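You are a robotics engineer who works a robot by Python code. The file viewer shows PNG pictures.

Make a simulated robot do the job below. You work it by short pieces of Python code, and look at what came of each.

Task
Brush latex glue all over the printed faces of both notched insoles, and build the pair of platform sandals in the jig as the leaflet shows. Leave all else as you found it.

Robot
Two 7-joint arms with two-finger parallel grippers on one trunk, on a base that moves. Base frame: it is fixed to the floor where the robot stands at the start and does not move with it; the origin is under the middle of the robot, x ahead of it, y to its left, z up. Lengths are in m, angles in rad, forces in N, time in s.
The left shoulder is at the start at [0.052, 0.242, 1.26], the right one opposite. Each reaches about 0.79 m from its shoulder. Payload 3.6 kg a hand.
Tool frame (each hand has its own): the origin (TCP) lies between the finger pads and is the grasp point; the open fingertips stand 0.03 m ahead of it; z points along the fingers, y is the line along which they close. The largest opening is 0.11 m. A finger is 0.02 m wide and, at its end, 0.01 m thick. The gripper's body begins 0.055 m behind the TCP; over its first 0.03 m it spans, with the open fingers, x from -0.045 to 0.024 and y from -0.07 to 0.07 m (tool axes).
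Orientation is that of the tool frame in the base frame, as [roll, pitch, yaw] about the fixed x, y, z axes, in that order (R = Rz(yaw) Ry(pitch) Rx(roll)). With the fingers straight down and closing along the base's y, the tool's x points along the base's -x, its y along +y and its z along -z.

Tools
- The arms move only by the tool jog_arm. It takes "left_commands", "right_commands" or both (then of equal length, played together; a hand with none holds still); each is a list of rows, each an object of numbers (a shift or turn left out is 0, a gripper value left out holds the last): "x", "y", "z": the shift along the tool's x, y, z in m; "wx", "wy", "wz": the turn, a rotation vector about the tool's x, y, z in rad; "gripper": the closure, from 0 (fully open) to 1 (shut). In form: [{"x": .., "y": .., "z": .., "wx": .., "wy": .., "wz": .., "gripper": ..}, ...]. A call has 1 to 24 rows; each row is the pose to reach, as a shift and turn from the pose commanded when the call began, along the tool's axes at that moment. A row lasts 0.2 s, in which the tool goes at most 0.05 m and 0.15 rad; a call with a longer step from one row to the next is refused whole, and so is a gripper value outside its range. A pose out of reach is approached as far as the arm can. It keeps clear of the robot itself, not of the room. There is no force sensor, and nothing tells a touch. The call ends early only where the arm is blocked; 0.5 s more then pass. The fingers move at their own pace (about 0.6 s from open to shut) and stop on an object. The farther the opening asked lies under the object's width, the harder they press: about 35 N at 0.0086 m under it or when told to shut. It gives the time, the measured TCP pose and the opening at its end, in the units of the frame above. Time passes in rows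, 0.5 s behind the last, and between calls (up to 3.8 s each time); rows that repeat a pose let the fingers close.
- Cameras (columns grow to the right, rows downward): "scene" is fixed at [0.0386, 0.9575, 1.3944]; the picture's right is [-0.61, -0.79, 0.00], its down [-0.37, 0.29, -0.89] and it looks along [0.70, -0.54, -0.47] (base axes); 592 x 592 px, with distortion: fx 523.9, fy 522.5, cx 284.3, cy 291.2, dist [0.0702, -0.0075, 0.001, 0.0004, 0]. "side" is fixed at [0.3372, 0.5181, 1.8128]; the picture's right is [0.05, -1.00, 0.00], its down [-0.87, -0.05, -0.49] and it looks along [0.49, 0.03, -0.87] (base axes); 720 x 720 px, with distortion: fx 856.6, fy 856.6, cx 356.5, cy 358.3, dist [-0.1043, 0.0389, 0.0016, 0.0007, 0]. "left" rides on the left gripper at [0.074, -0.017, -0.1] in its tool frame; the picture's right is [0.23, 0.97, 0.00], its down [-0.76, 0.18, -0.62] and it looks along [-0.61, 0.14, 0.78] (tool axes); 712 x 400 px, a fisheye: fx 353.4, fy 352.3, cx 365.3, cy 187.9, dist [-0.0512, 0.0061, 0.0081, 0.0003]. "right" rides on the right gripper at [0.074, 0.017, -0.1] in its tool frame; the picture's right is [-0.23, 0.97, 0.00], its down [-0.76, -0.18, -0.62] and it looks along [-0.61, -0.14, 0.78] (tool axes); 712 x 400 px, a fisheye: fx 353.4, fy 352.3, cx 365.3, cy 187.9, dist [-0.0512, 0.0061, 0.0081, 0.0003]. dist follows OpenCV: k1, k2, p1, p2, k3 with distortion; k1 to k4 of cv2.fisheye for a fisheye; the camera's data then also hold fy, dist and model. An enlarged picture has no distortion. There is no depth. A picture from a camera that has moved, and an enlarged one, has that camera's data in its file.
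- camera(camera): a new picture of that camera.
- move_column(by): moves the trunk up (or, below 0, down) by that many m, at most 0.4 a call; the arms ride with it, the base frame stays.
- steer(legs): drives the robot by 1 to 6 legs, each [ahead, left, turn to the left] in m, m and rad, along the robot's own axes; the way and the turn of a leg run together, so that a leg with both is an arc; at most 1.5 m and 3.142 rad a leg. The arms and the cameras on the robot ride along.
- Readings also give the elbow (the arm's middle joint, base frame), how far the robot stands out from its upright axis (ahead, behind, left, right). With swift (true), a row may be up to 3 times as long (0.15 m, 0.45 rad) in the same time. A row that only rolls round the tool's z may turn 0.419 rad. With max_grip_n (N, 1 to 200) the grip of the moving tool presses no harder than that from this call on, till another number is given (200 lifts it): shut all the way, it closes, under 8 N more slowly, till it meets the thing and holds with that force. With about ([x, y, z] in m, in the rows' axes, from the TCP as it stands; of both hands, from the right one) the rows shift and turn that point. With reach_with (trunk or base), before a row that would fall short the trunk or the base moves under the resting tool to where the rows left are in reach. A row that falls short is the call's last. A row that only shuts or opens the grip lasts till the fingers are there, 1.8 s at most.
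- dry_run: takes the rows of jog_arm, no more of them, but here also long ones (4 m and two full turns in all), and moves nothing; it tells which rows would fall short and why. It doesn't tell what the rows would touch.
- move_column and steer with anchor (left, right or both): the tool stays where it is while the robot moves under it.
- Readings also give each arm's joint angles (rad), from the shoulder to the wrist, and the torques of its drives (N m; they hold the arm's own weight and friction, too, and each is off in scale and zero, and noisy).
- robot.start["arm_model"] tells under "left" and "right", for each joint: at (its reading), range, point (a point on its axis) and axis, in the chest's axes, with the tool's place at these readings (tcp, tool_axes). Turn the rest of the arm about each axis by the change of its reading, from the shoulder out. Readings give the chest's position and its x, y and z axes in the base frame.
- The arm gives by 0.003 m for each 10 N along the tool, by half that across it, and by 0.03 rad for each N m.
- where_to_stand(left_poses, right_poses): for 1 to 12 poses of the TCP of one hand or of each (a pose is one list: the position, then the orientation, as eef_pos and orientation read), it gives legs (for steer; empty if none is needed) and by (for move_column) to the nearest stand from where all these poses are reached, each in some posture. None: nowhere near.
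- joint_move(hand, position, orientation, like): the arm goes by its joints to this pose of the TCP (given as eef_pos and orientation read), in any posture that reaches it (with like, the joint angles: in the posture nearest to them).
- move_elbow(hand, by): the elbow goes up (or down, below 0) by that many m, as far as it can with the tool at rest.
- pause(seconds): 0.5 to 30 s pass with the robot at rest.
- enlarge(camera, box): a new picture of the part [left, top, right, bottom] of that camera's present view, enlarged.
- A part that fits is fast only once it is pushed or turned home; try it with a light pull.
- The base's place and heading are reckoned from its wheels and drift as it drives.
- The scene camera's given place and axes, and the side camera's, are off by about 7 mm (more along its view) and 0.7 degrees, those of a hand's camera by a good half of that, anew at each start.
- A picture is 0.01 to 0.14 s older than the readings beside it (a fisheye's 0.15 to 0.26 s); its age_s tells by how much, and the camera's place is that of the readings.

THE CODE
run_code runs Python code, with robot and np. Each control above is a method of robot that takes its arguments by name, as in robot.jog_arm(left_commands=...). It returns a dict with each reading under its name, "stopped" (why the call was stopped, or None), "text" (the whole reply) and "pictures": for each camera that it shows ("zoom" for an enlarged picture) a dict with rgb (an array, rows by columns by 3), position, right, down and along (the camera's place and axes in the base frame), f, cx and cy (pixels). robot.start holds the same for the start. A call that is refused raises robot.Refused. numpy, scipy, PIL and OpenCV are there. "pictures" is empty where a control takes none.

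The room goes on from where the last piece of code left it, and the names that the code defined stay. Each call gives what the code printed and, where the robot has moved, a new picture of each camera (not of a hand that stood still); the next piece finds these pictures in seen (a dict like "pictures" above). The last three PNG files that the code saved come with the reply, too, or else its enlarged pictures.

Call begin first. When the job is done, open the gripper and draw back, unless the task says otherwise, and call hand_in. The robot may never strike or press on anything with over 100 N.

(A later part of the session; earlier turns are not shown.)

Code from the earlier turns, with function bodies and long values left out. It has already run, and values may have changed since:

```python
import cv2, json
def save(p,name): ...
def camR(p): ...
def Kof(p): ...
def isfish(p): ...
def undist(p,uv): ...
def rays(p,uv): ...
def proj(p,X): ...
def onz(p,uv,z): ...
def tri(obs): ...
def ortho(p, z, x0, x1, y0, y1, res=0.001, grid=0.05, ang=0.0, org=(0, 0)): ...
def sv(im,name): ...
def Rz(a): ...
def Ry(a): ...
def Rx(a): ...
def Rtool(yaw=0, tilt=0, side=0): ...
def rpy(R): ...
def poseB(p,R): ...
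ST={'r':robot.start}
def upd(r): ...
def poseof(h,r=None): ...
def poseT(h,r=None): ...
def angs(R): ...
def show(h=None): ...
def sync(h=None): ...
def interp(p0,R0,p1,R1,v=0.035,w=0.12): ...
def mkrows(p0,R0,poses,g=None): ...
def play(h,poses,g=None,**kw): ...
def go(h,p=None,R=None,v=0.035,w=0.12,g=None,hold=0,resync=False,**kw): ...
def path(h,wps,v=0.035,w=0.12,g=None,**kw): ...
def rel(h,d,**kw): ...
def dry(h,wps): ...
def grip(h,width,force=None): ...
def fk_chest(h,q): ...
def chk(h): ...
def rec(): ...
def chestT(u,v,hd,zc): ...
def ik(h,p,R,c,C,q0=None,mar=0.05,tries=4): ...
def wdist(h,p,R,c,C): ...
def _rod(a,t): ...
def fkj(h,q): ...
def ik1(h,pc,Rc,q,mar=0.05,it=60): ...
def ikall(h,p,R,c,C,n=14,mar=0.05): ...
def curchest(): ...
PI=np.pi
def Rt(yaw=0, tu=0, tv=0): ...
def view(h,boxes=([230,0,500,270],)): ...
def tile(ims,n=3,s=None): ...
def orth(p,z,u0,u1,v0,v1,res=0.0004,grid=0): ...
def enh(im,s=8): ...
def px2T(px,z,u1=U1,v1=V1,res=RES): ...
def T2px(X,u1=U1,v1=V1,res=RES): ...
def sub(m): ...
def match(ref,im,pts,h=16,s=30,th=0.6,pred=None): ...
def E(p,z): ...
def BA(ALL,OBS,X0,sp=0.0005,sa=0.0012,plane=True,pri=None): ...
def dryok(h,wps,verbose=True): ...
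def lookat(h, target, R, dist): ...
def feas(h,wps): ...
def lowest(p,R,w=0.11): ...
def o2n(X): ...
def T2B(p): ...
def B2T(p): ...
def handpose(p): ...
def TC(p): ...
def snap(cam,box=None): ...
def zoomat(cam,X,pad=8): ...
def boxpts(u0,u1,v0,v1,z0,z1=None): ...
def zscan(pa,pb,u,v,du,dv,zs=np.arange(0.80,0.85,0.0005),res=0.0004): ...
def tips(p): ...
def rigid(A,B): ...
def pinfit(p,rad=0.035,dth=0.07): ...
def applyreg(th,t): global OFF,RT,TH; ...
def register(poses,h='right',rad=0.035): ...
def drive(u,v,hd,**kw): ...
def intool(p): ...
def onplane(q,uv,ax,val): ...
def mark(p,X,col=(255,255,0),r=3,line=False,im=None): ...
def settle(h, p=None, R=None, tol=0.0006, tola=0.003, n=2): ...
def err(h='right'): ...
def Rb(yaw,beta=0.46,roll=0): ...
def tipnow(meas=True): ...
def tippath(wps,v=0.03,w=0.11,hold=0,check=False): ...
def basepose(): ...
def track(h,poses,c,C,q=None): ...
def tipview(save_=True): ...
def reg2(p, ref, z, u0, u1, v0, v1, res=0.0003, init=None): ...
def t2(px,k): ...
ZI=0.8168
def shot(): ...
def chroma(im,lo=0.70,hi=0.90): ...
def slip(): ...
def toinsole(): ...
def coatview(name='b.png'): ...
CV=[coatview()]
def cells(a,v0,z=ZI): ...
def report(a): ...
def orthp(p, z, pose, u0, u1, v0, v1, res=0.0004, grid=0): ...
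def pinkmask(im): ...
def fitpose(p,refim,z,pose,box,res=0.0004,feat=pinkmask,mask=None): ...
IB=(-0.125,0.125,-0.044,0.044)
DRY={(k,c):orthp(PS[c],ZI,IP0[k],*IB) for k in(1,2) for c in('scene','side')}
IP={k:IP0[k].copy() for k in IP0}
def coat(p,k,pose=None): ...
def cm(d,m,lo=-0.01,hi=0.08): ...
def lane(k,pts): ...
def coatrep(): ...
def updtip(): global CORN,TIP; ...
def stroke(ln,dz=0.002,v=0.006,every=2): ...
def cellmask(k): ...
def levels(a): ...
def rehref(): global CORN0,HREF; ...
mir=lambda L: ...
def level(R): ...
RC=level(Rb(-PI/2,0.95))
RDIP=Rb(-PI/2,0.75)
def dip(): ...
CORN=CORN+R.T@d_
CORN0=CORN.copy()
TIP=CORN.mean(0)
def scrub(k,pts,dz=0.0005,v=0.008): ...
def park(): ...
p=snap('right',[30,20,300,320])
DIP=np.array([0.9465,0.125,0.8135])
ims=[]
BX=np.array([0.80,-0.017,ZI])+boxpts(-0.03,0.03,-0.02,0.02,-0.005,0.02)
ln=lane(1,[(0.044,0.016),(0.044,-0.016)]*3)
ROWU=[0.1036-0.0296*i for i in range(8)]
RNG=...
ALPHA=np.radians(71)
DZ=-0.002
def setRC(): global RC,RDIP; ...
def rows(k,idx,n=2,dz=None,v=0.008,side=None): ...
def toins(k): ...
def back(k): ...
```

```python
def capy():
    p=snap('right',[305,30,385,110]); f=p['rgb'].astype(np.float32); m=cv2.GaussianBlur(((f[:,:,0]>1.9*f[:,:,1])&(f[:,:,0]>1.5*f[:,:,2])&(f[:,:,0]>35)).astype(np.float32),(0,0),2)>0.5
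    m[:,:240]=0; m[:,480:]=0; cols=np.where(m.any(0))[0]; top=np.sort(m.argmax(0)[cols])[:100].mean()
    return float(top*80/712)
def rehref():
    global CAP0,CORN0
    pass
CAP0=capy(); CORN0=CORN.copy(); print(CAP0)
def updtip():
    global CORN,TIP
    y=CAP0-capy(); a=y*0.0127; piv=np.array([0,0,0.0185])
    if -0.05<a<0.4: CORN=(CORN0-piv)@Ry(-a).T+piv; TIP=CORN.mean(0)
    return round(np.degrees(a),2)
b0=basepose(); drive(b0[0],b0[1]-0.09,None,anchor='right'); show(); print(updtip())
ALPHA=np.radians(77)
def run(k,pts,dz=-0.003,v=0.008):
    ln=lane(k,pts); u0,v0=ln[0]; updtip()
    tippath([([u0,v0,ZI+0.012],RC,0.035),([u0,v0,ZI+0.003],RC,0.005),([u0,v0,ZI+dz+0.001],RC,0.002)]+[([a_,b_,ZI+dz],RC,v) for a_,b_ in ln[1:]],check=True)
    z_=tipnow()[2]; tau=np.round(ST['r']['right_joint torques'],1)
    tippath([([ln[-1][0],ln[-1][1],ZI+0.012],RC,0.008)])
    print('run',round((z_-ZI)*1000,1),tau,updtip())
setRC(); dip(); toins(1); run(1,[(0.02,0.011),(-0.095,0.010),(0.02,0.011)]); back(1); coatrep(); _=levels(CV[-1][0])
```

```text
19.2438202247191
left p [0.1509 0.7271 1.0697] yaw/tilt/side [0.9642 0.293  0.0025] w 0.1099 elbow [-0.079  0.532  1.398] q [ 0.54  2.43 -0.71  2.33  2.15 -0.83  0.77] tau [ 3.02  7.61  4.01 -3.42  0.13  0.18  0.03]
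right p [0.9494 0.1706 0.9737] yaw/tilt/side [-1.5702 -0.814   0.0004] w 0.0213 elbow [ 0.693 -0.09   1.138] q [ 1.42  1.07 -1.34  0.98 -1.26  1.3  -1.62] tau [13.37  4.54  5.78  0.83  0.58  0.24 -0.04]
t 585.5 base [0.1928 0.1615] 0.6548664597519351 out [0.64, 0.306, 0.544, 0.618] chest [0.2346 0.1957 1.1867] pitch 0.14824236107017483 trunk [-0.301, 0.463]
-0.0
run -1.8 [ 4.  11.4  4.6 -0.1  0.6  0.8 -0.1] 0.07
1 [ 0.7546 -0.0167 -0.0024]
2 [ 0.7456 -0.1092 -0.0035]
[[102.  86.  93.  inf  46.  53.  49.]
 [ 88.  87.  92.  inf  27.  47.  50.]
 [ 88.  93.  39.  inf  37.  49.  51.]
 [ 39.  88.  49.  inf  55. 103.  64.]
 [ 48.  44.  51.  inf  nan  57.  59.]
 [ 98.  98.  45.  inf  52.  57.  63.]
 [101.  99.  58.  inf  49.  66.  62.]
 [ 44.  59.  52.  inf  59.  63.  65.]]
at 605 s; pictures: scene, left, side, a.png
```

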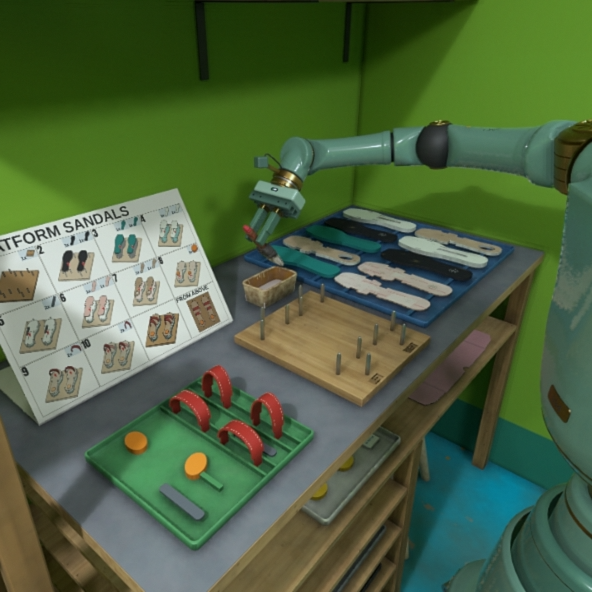

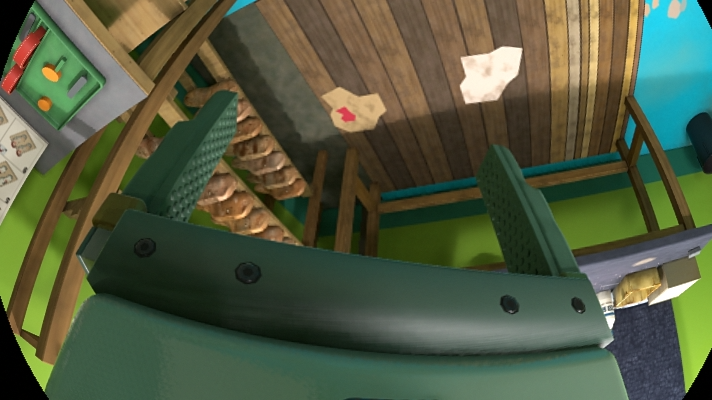

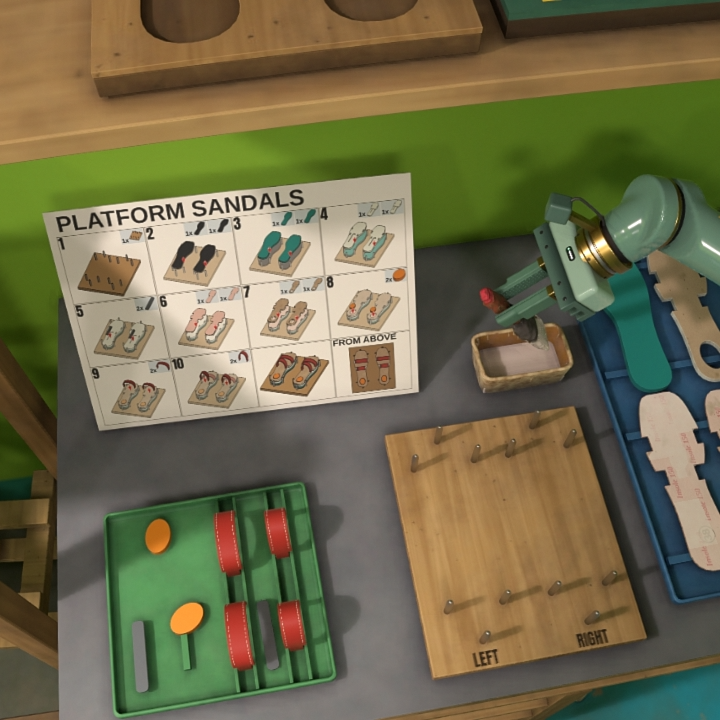

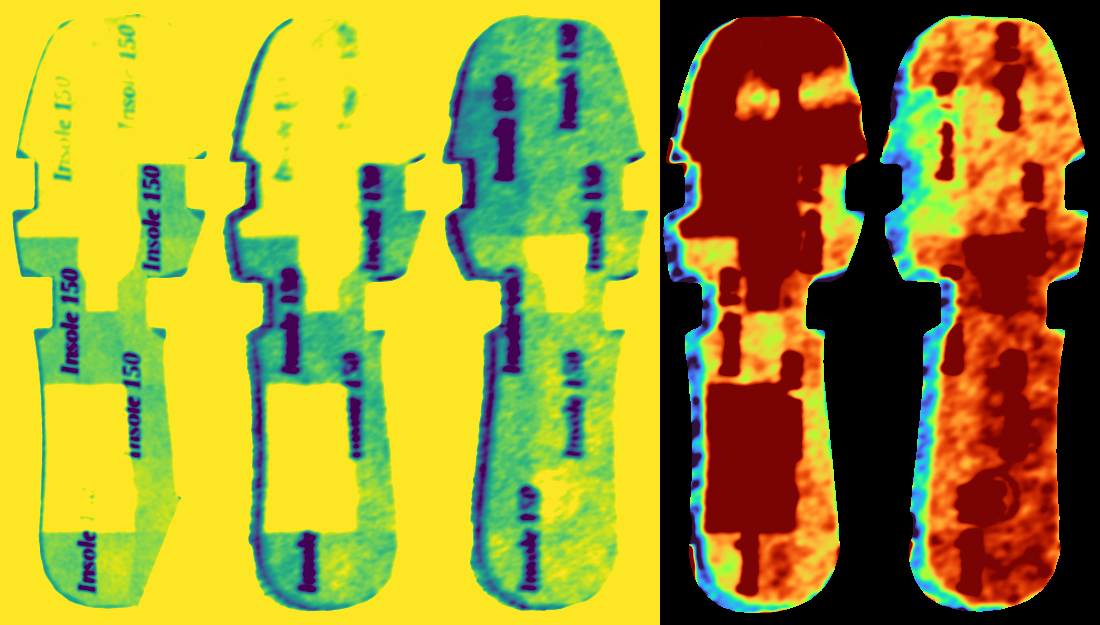

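```python
dip(); toins(1)
run(1,[(0.02,0.013),(-0.025,0.010),(0.02,0.013),(-0.03,0.010),(-0.104,0.009),(-0.09,0.009),(-0.104,0.008),(-0.09,0.008),(-0.104,0.008)],dz=-0.004); back(1)
dip(); toins(1)
run(1,[(-0.104,-0.013),(-0.09,-0.014),(-0.104,-0.014),(-0.03,-0.011),(0.02,-0.012),(0.036,-0.02),(0.055,-0.02),(0.036,-0.02),(0.02,-0.012),(-0.03,-0.011),(-0.10,-0.014)],dz=-0.004); back(1); coatrep(); _=levels(CV[-1][0])
```

```text
run -3.6 [-1.   7.9  3.2  1.   0.2  0.9 -0. ] 0.18
run -2.9 [-0.2  7.3  3.8  0.7  0.4  1.1 -0.1] 0.92
1 [ 0.7333 -0.0074  0.0581]
2 [ 0.7455 -0.1092 -0.0035]
[[ 87.  82. 149.  inf  46.  51.  47.]
 [ 82.  84. 115.  inf  23.  46.  49.]
 [ 89.  91. 133.  inf  35.  48.  50.]
 [ 90. 101. 104.  inf  54. 103.  64.]
 [101.  97.  98.  inf  nan  56.  58.]
 [101. 100. 105.  inf  49.  56.  62.]
 [ 96. 107. 104.  inf  48.  66.  63.]
 [ 51.  95. 110.  inf  58.  65.  66.]]
at 651 s; pictures: scene, side, a.png
```

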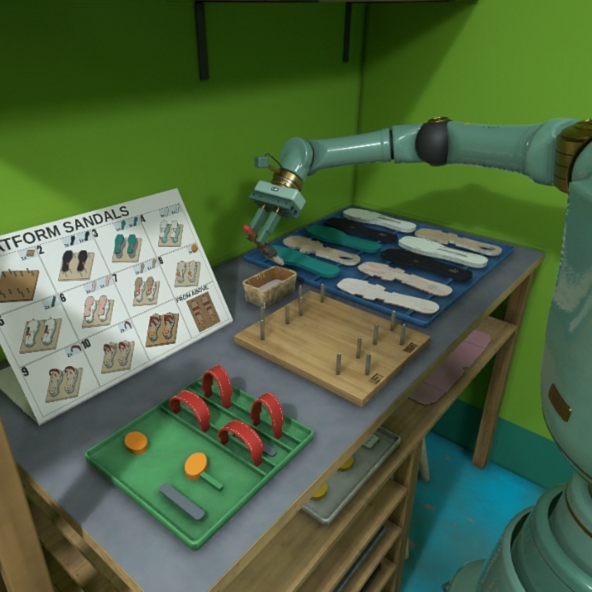

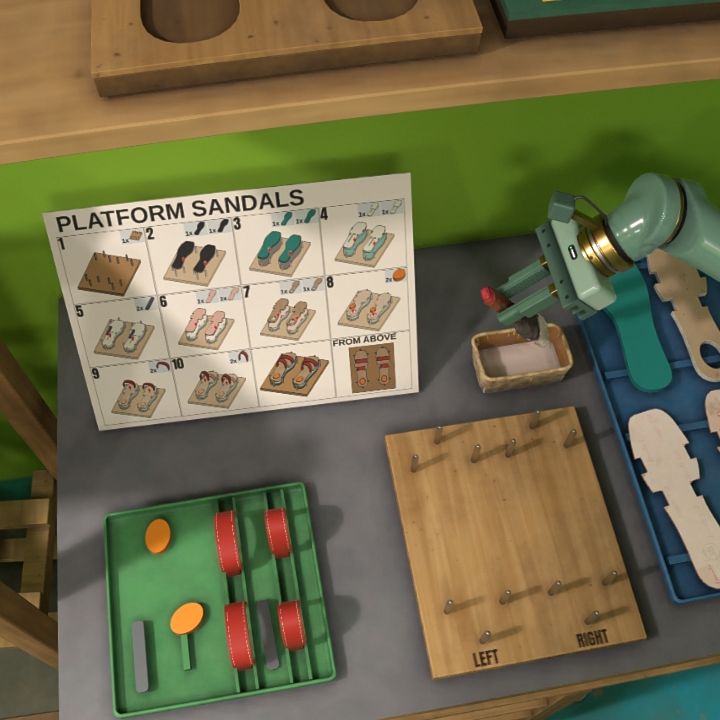

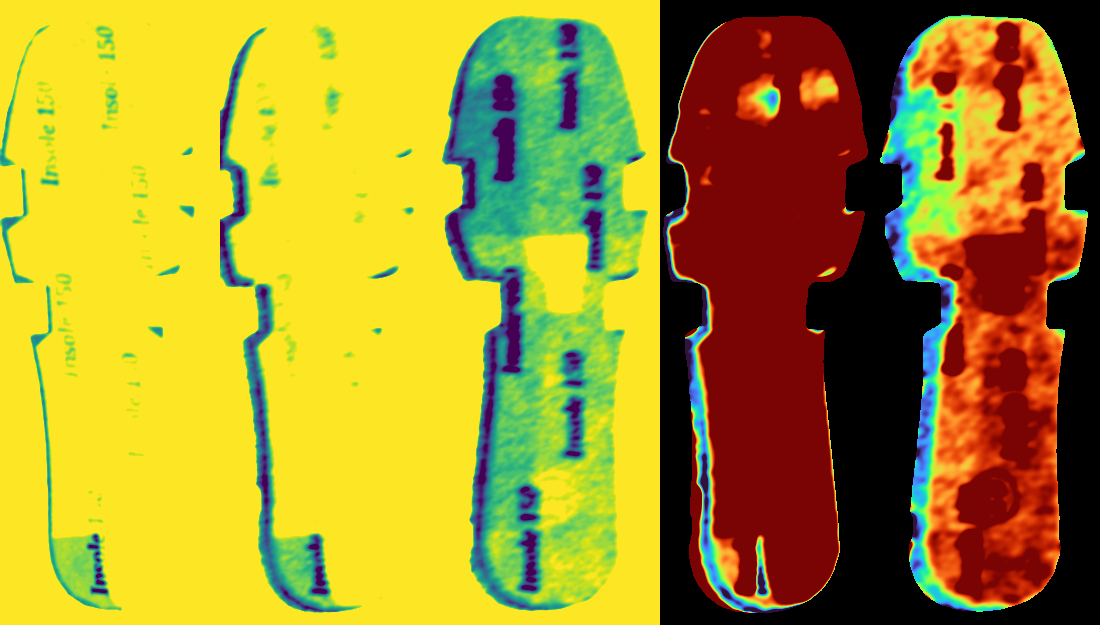

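```python
def bluemask(im):
    f=im.astype(np.float32); return cv2.GaussianBlur(np.clip(((f[:,:,0]-f[:,:,2])/(f.sum(2)+10)+0.06)*10+0.5,0,1),(0,0),2.5)
def refit(a):
    for k in(1,2):
        for _ in range(3): IP[k]=fitpose(a,DRY[k,'scene'],ZI,IP[k],IB,feat=bluemask)
        print(k,IP[k])
def coatrep():
    a=zoomat('scene',boxpts(0.60,0.88,-0.165,0.05,ZI)); b=zoomat('side',boxpts(0.60,0.88,-0.055,0.05,ZI)); CV.append((a,b)); refit(a)
    sv(np.hstack([chroma(orthp(b,ZI,IP[1],*IB),0.80,0.94)]+[chroma(orthp(a,ZI,IP[k],*IB),0.93,1.05) for k in(1,2)]+[orth(a,ZI,0.59,0.89,-0.17,0.06,0.00048,0.02)[:625]]),'a.png')
    return levels(a)
refit(CV[-1][0])
dip(); toins(1)
run(1,[(-0.100,0.004),(-0.100,0.014),(-0.100,0.004),(-0.100,0.014),(-0.100,0.004),(-0.100,0.014)],dz=-0.0035,v=0.005); back(1); _=coatrep()
```

```text
1 [ 0.733  -0.0058  0.1218]
2 [ 0.7456 -0.1093 -0.0031]
run -2.9 [-1.6  6.5  4.   2.1  0.3  0.9  0. ] 0.83
1 [ 0.733  -0.0058  0.1219]
2 [ 0.7457 -0.1093 -0.0032]
[[ 99.  88.  94.  inf  47.  53.  49.]
 [ 88.  88.  93.  inf  26.  46.  51.]
 [ 90.  94.  94.  inf  37.  49.  51.]
 [ 94. 101. 103.  inf  57. 103.  64.]
 [103.  97.  97.  inf  nan  57.  60.]
 [103. 103. 105.  inf  50.  59.  63.]
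 [104. 108. 106.  inf  50.  66.  63.]
 [ 52. 106. 112.  inf  60.  64.  66.]]
at 668 s; pictures: scene, side, a.png
```

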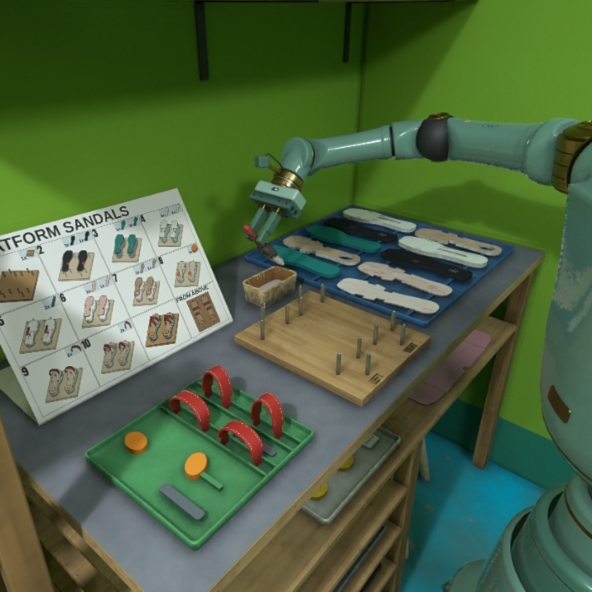

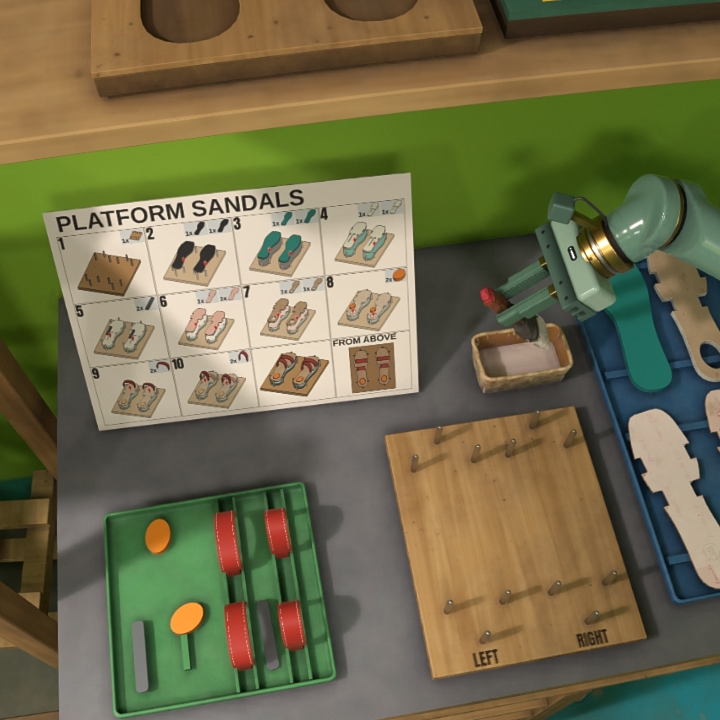

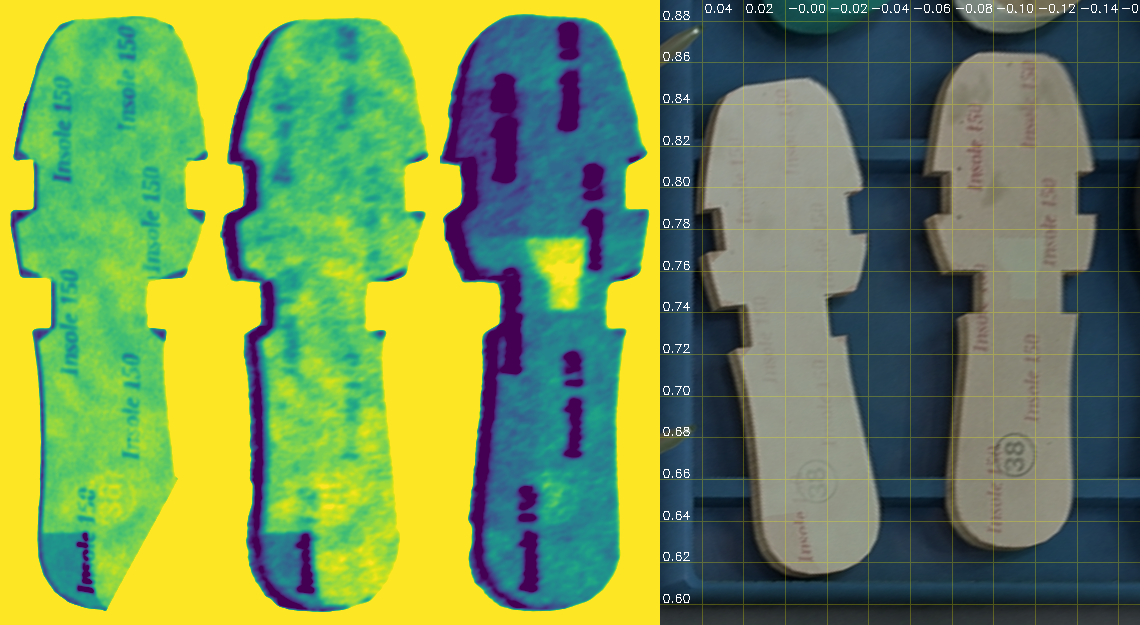

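```python
def corner(k,end,vs,n=3,dz=-0.003):
    # scrub an end row with the outer corner of the brush; end=-1 heel, +1 toe
    global RC
    keep=RC; RC=Ry(0.11*end)@keep
    run(k,[(end*0.086,v_) for v_ in list(vs)*n],dz=dz+0.002,v=0.005); RC=keep
dip(); toins(1); corner(1,-1,(0.002,0.015)); back(1); _=coatrep()
dip(); toins(2)
run(2,[(0.085,0.014),(0.036,0.014),(0.085,0.014),(0.036,0.013),(0.02,0.005),(-0.03,0.003),(-0.085,0.008),(-0.03,0.003),(0.02,0.005)],dz=-0.0035); back(2); _=coatrep()
```

```text
run -1.1 [-1.   5.2  3.8  1.8  0.4  1.  -0.1] 0.74
1 [ 0.7313 -0.0119  0.0071]
2 [ 0.7457 -0.1093 -0.003 ]
[[101.  89.  95.  inf  47.  52.  48.]
 [ 90.  89.  95.  inf  26.  46.  52.]
 [ 90.  95.  94.  inf  37.  48.  50.]
 [ 95. 101. 100.  inf  56. 103.  62.]
 [106.  97.  96.  inf  nan  57.  59.]
 [101. 102. 105.  inf  51.  57.  62.]
 [102. 107. 104.  inf  51.  65.  61.]
 [ 54. 106. 112.  inf  60.  65.  65.]]
run -2.9 [ 1.8  7.1  3.8 -1.3  0.6  0.8 -0.1] 0.71
1 [ 0.7314 -0.012   0.0071]
2 [ 0.744  -0.1095 -0.0025]
[[ 98.  89.  96.  inf  46.  51.  48.]
 [ 87.  89.  94.  inf  37.  56.  51.]
 [ 90.  95.  93.  inf  56.  60.  51.]
 [ 93. 101.  98.  inf 102. 115.  65.]
 [102.  98.  96.  inf  nan 113.  62.]
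 [102. 101. 105.  inf  62.  93.  62.]
 [100. 107. 105.  inf  51.  66.  61.]
 [ 51. 105. 111.  inf  60. 105.  64.]]
at 710 s; pictures: scene, side, a.png
```

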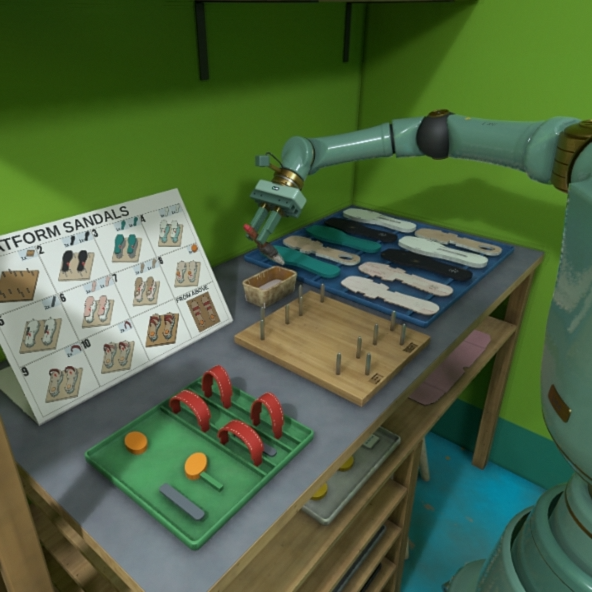

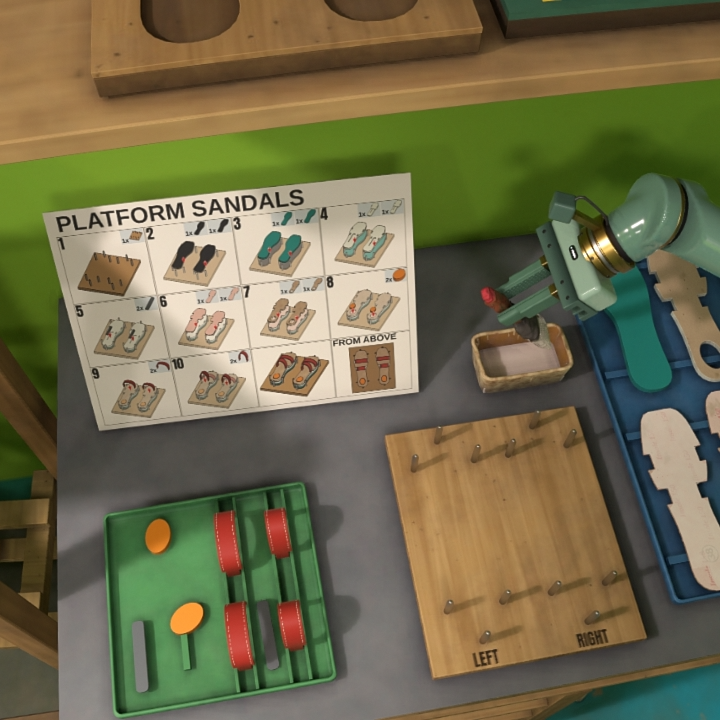

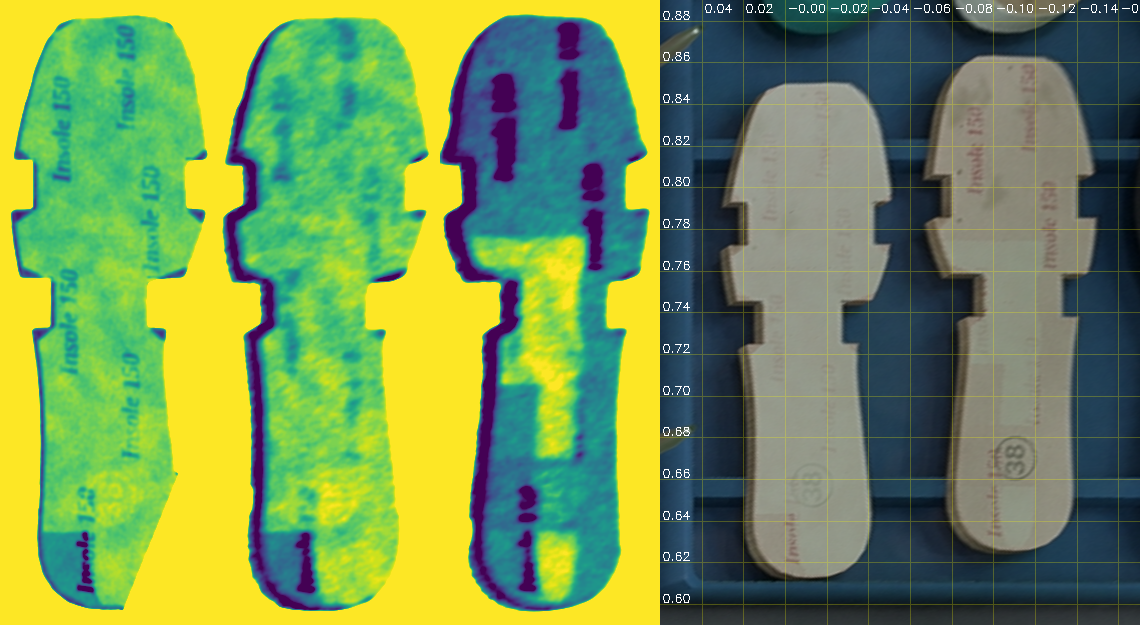

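```python
dip(); toins(1); run(1,[(-0.06,0.013)]+[(-0.090,0.013),(-0.068,0.013)]*3,dz=-0.0037,v=0.006); back(1); _=coatrep()
dip(); toins(2)
run(2,[(-0.035,0.009),(-0.088,0.012),(-0.05,0.010),(-0.088,0.012),(-0.05,0.010)],dz=-0.004)
run(2,[(0.04,0.016),(0.09,0.015),(0.04,0.016),(0.09,0.015),(0.04,0.016)],dz=-0.0045); back(2); _=coatrep()
```

```text
run -3.9 [-0.9  6.1  4.   1.4  0.3  0.6 -0. ] 0.62
1 [ 0.7314 -0.0119  0.0071]
2 [ 0.7441 -0.1097 -0.0023]
[[100.  90.  96.  inf  48.  52.  50.]
 [ 90.  90.  96.  inf  37.  56.  50.]
 [ 90.  95.  94.  inf  57.  62.  51.]
 [ 94. 101. 100.  inf 104. 117.  65.]
 [104.  97.  96.  inf  nan 111.  60.]
 [102. 103. 105.  inf  64.  92.  63.]
 [101. 106. 104.  inf  51.  67.  62.]
 [ 97. 107. 111.  inf  61. 105.  65.]]
run -2.2 [-0.5  6.8  3.8 -0.4  0.6  0.9 -0.1] 0.48
run -3.9 [ 0.6  8.5  2.4 -1.3 -0.1  0.6  0. ] 0.85
1 [ 0.7314 -0.012   0.0071]
2 [ 0.7425 -0.1096 -0.0024]
[[ 99.  89.  95.  inf 105. 101.  48.]
 [ 90.  91.  95.  inf 104. 104.  50.]
 [ 90.  95.  95.  inf 104. 109.  50.]
 [ 93. 101.  99.  inf 102. 116.  64.]
 [105.  98.  97.  inf  nan 113.  60.]
 [103. 103. 104.  inf 110. 113.  62.]
 [101. 106. 104.  inf 112. 111.  62.]
 [ 95. 107. 110.  inf 107. 107.  64.]]
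at 758 s; pictures: scene, side, a.png
```

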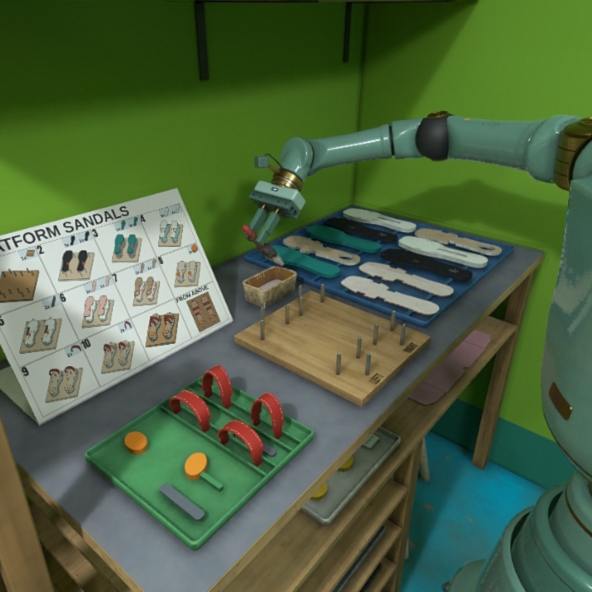

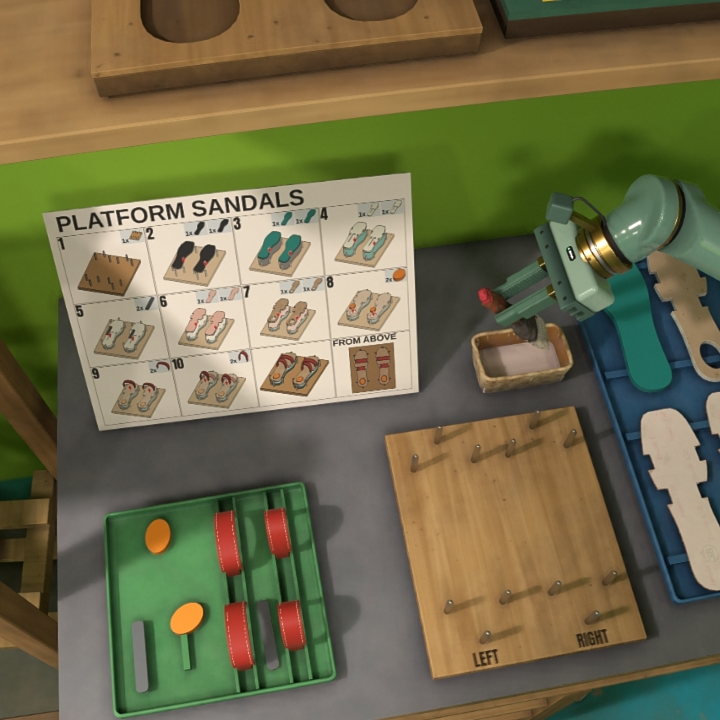

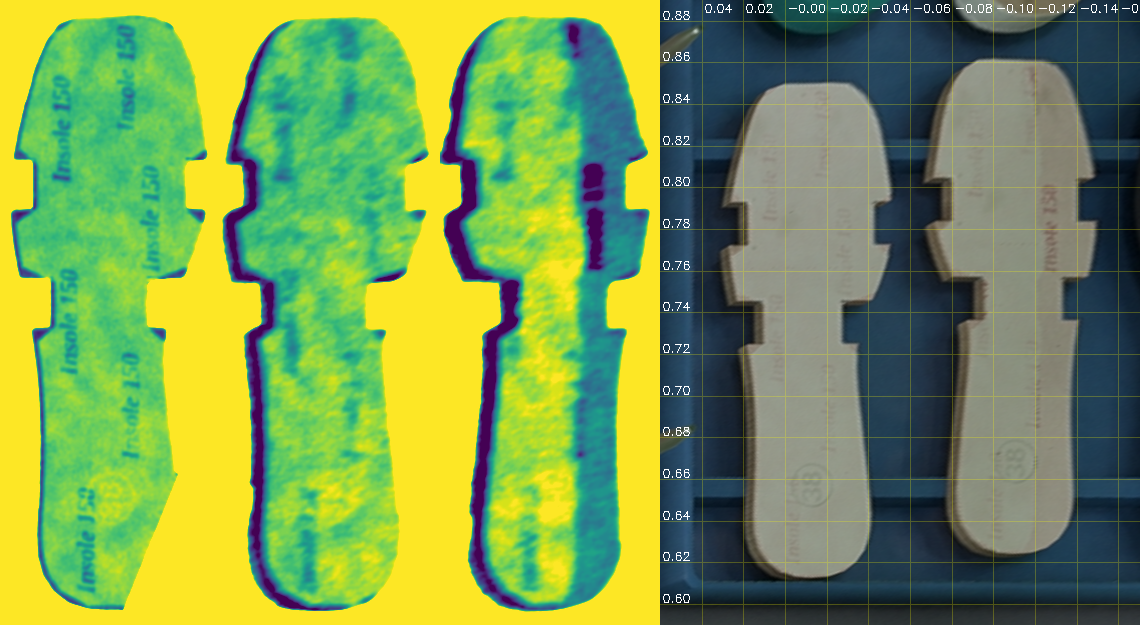

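```python
dip(); toins(2)
run(2,[(0.018,-0.017),(-0.03,-0.017),(-0.088,-0.017),(-0.03,-0.017),(0.018,-0.017),(-0.03,-0.017),(-0.088,-0.017)],dz=-0.0038); back(2)
dip(); toins(2)
run(2,[(0.035,-0.020),(0.09,-0.018),(0.035,-0.020),(0.09,-0.018),(0.035,-0.020)],dz=-0.0042); back(2); _=coatrep()
```

```text
run -1.8 [-3.   6.   4.2 -0.6  0.4  1.1 -0. ] 0.8
run -2.4 [ 1.4  8.6  4.  -1.6  0.5  1.   0. ] 1.53
1 [ 0.7314 -0.012   0.0071]
2 [ 0.7293 -0.1093 -0.0085]
[[101.  88.  96.  inf 108. 105.  63.]
 [ 89.  89.  95.  inf 105. 106. 116.]
 [ 89.  94.  95.  inf 102. 110.  62.]
 [ 93. 101.  99.  inf 103. 117. 118.]
 [102.  98.  97.  inf  nan 113. 111.]
 [102. 102. 104.  inf 110. 111. 112.]
 [101. 106. 104.  inf 113. 109.  62.]
 [ 97. 106. 111.  inf 106. 104.  63.]]
at 802 s; pictures: scene, right, side, a.png
```

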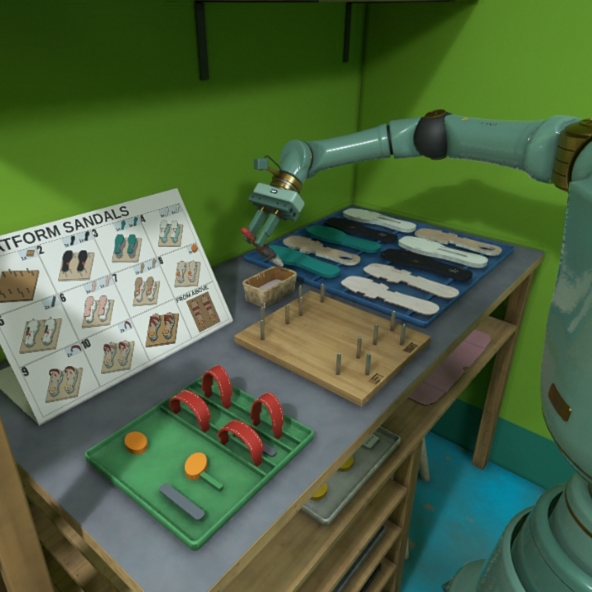

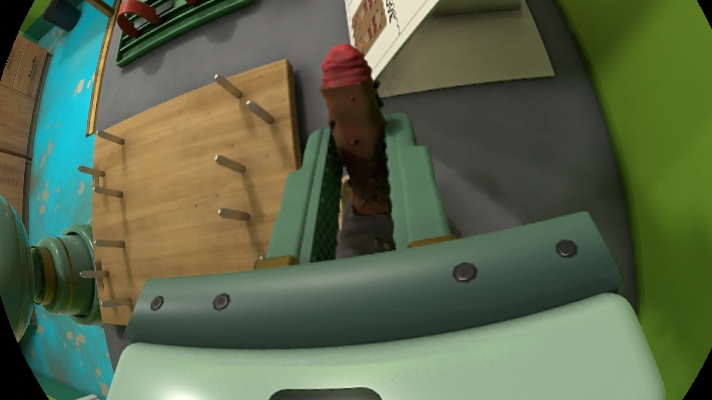

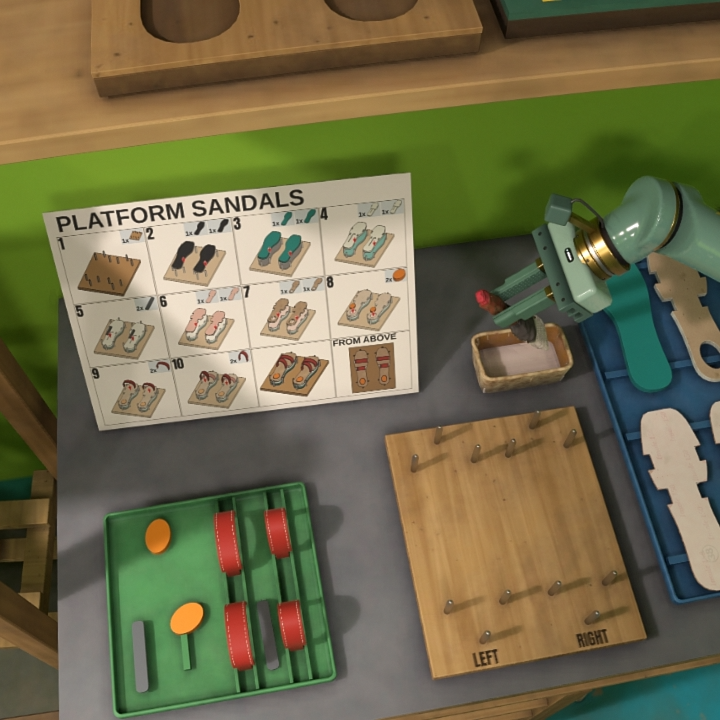

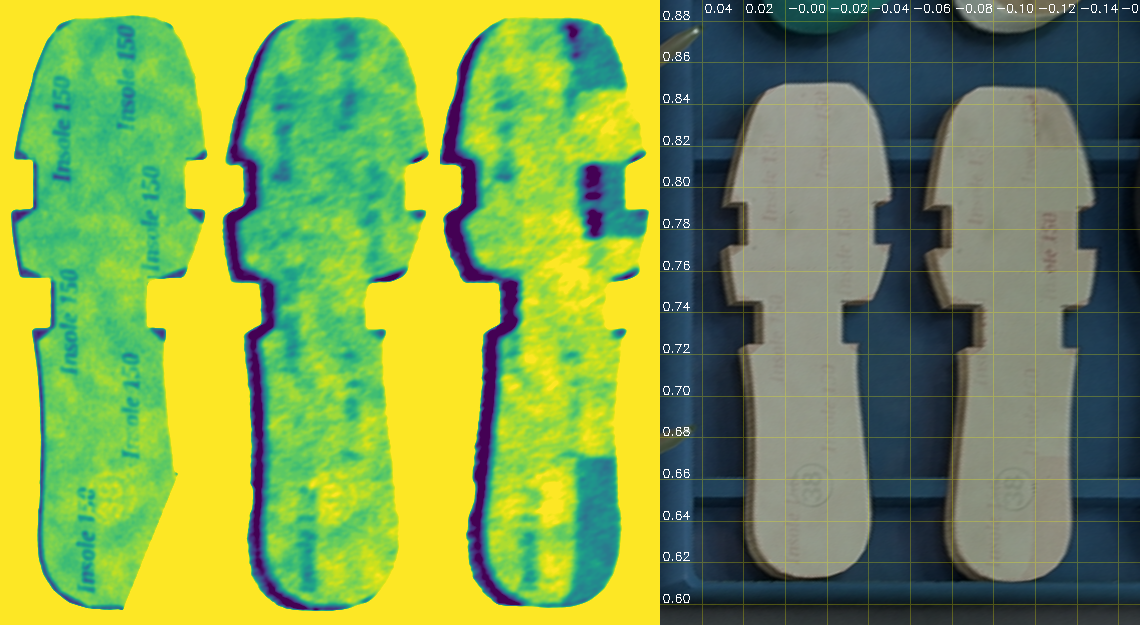

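```python
dip(); toins(2)
run(2,[(-0.055,-0.016)]+[(-0.088,-0.016),(-0.06,-0.016)]*2,dz=-0.0038,v=0.006)
run(2,[(0.06,-0.020)]+[(0.036,-0.020),(0.06,-0.020)]*2,dz=-0.0042,v=0.006)
run(2,[(0.075,-0.017)]+[(0.098,-0.016),(0.078,-0.017)]*2,dz=-0.0042,v=0.006); back(2); _=coatrep()
```

```text
run -3.6 [-3.1  4.5  4.4 -0.3  0.4  0.6 -0.1] 1.41
run -2.3 [ 1.5  4.5  3.7 -1.8  0.8  1.1 -0.1] 1.43
run -1.7 [ 3.1  4.9  4.  -2.3  0.6  1.2 -0. ] 1.43
1 [ 0.7314 -0.012   0.0072]
2 [ 0.7293 -0.1093 -0.0089]
[[ 98.  90.  95.  inf 109. 105. 118.]
 [ 90.  89.  94.  inf 104. 105. 116.]
 [ 89.  94.  93.  inf 102. 111. 116.]
 [ 93. 101.  99.  inf 103. 118. 116.]
 [106.  98.  97.  inf  nan 114. 111.]
 [101. 102. 104.  inf 111. 112. 112.]
 [101. 106. 102.  inf 110. 109.  60.]
 [ 97. 107. 111.  inf 108. 106.  63.]]
at 834 s; pictures: scene, right, side, a.png
```

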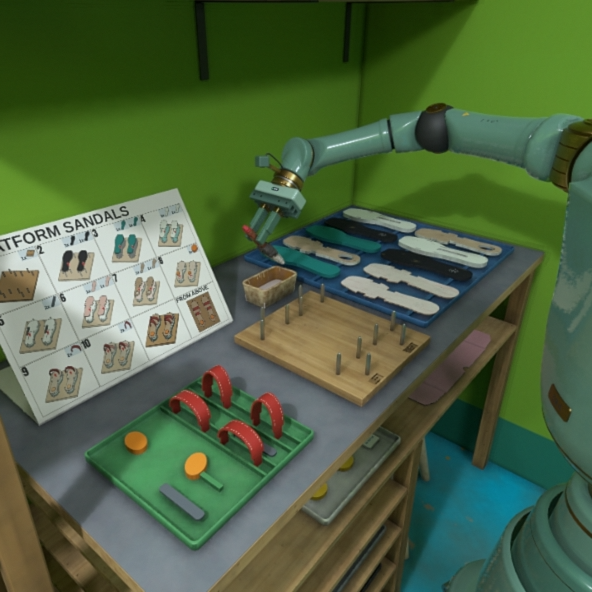

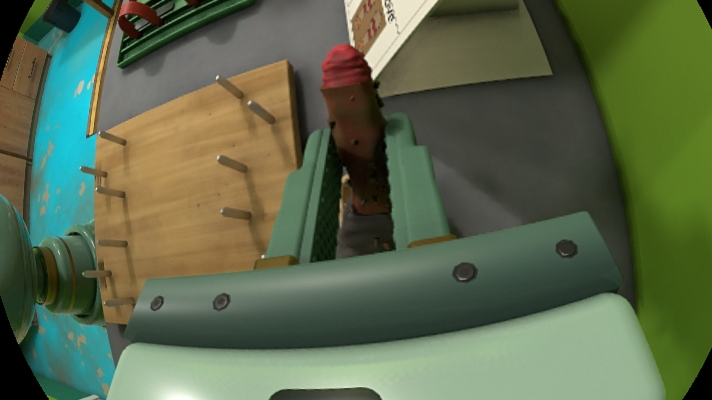

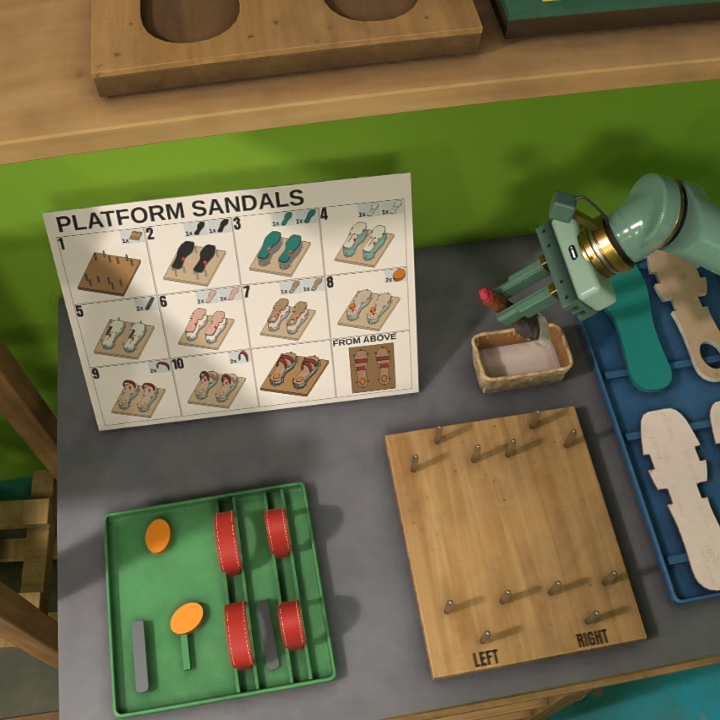

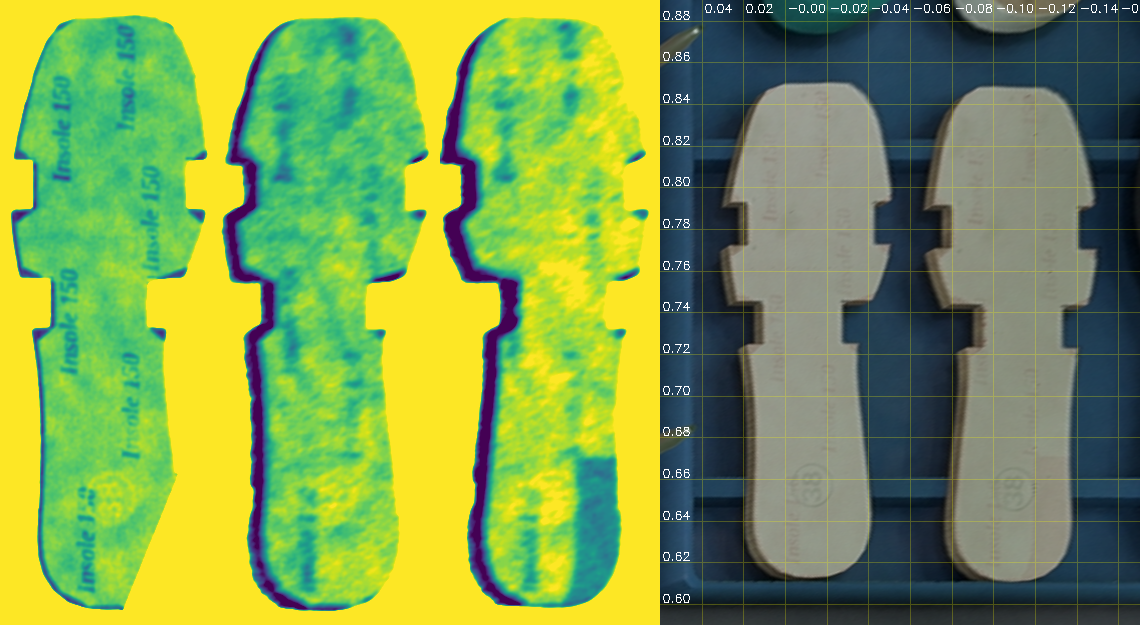

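```python
dip(); toins(2)
run(2,[(-0.055,-0.018)]+[(-0.088,-0.018),(-0.06,-0.018)]*2,dz=-0.005,v=0.006); back(2); _=coatrep()
```

```text
run -2.8 [-2.1  3.8  4.2 -0.5  0.7  1.1 -0. ] 1.3
1 [ 0.7314 -0.012   0.0071]
2 [ 0.7293 -0.1093 -0.0089]
[[100.  87.  95.  inf 108. 104. 118.]
 [ 89.  89.  94.  inf 104. 106. 116.]
 [ 89.  95.  94.  inf 102. 112. 113.]
 [ 95. 102. 101.  inf 104. 118. 118.]
 [105.  99.  98.  inf  nan 113. 110.]
 [100. 103. 105.  inf 113. 113. 112.]
 [ 99. 106. 105.  inf 113. 114. 109.]
 [ 97. 106. 111.  inf 108. 113. 114.]]
at 854 s; pictures: scene, right, side, a.png
```

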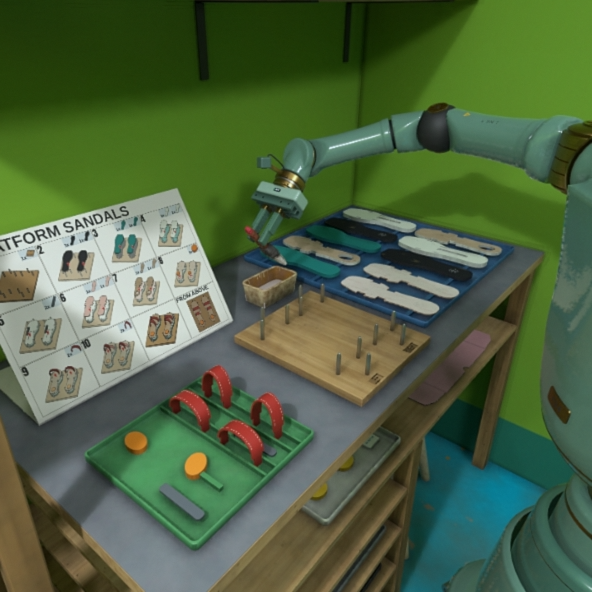

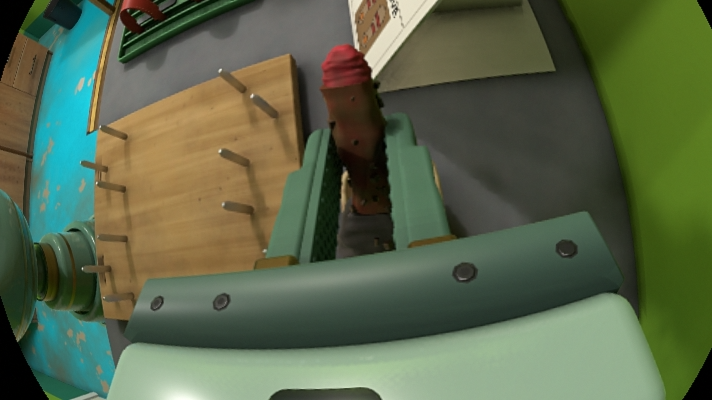

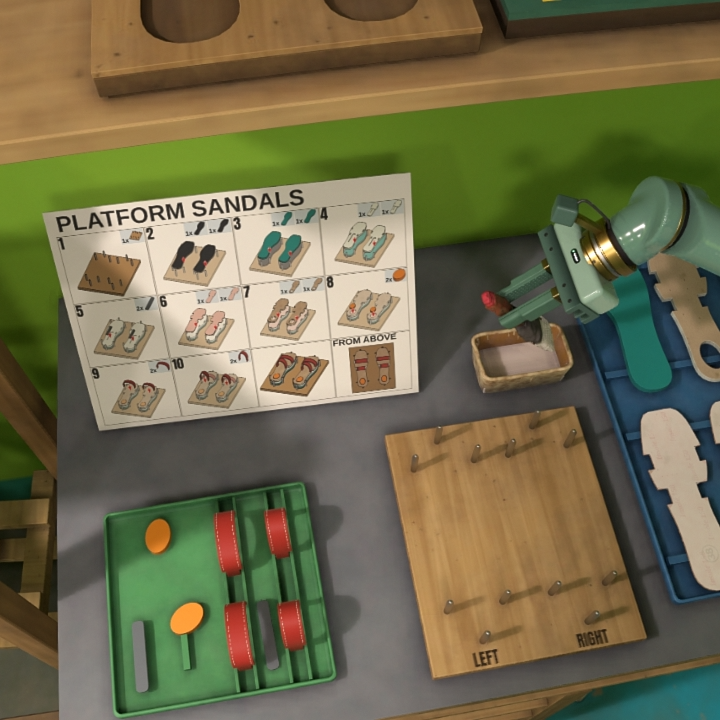

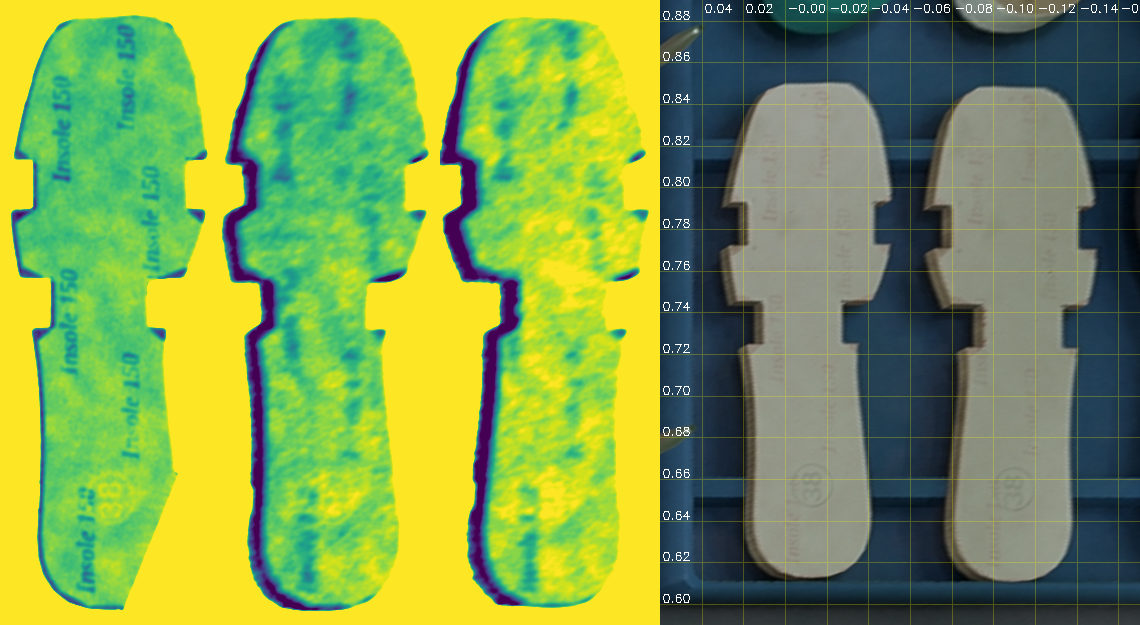

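```python
updtip(); d=TIP-[0,0,0.0185]; a=np.arctan2(d[2],-d[0]); print(TIP,np.degrees(a))
RPUT=Rb(-PI/2,np.radians(29)-a)
tippath([([0.9455,0.108,0.86],RPUT),([0.9455,0.105,0.83],RPUT,0.01),([0.9455,0.104,0.816],RPUT,0.004)],check=True,hold=1); show('right'); print(tipnow())
BX=boxpts(0.90,0.98,0.08,0.23,0.81,0.89)
sv(tile([zoomat('scene',BX)['rgb'],zoomat('side',BX)['rgb']],2),'a.png'); save(snap('right',[250,30,480,260]),'b.png')
```

```text
[-0.1045 -0.0031  0.03  ] 6.2801716458902925
right p [0.9472 0.1892 0.8836] yaw/tilt/side [-1.5686 -0.398  -0.0052] w 0.0213 elbow [ 0.709 -0.011  1.168] q [ 1.73  0.82 -2.16  0.84 -1.05  1.13 -1.49] tau [15.72  0.25  4.33 -2.39  0.31  0.08 -0.04]
[0.9439 0.1045 0.8155]
at 856 s; pictures: scene, right, side, a.png, b.png
```

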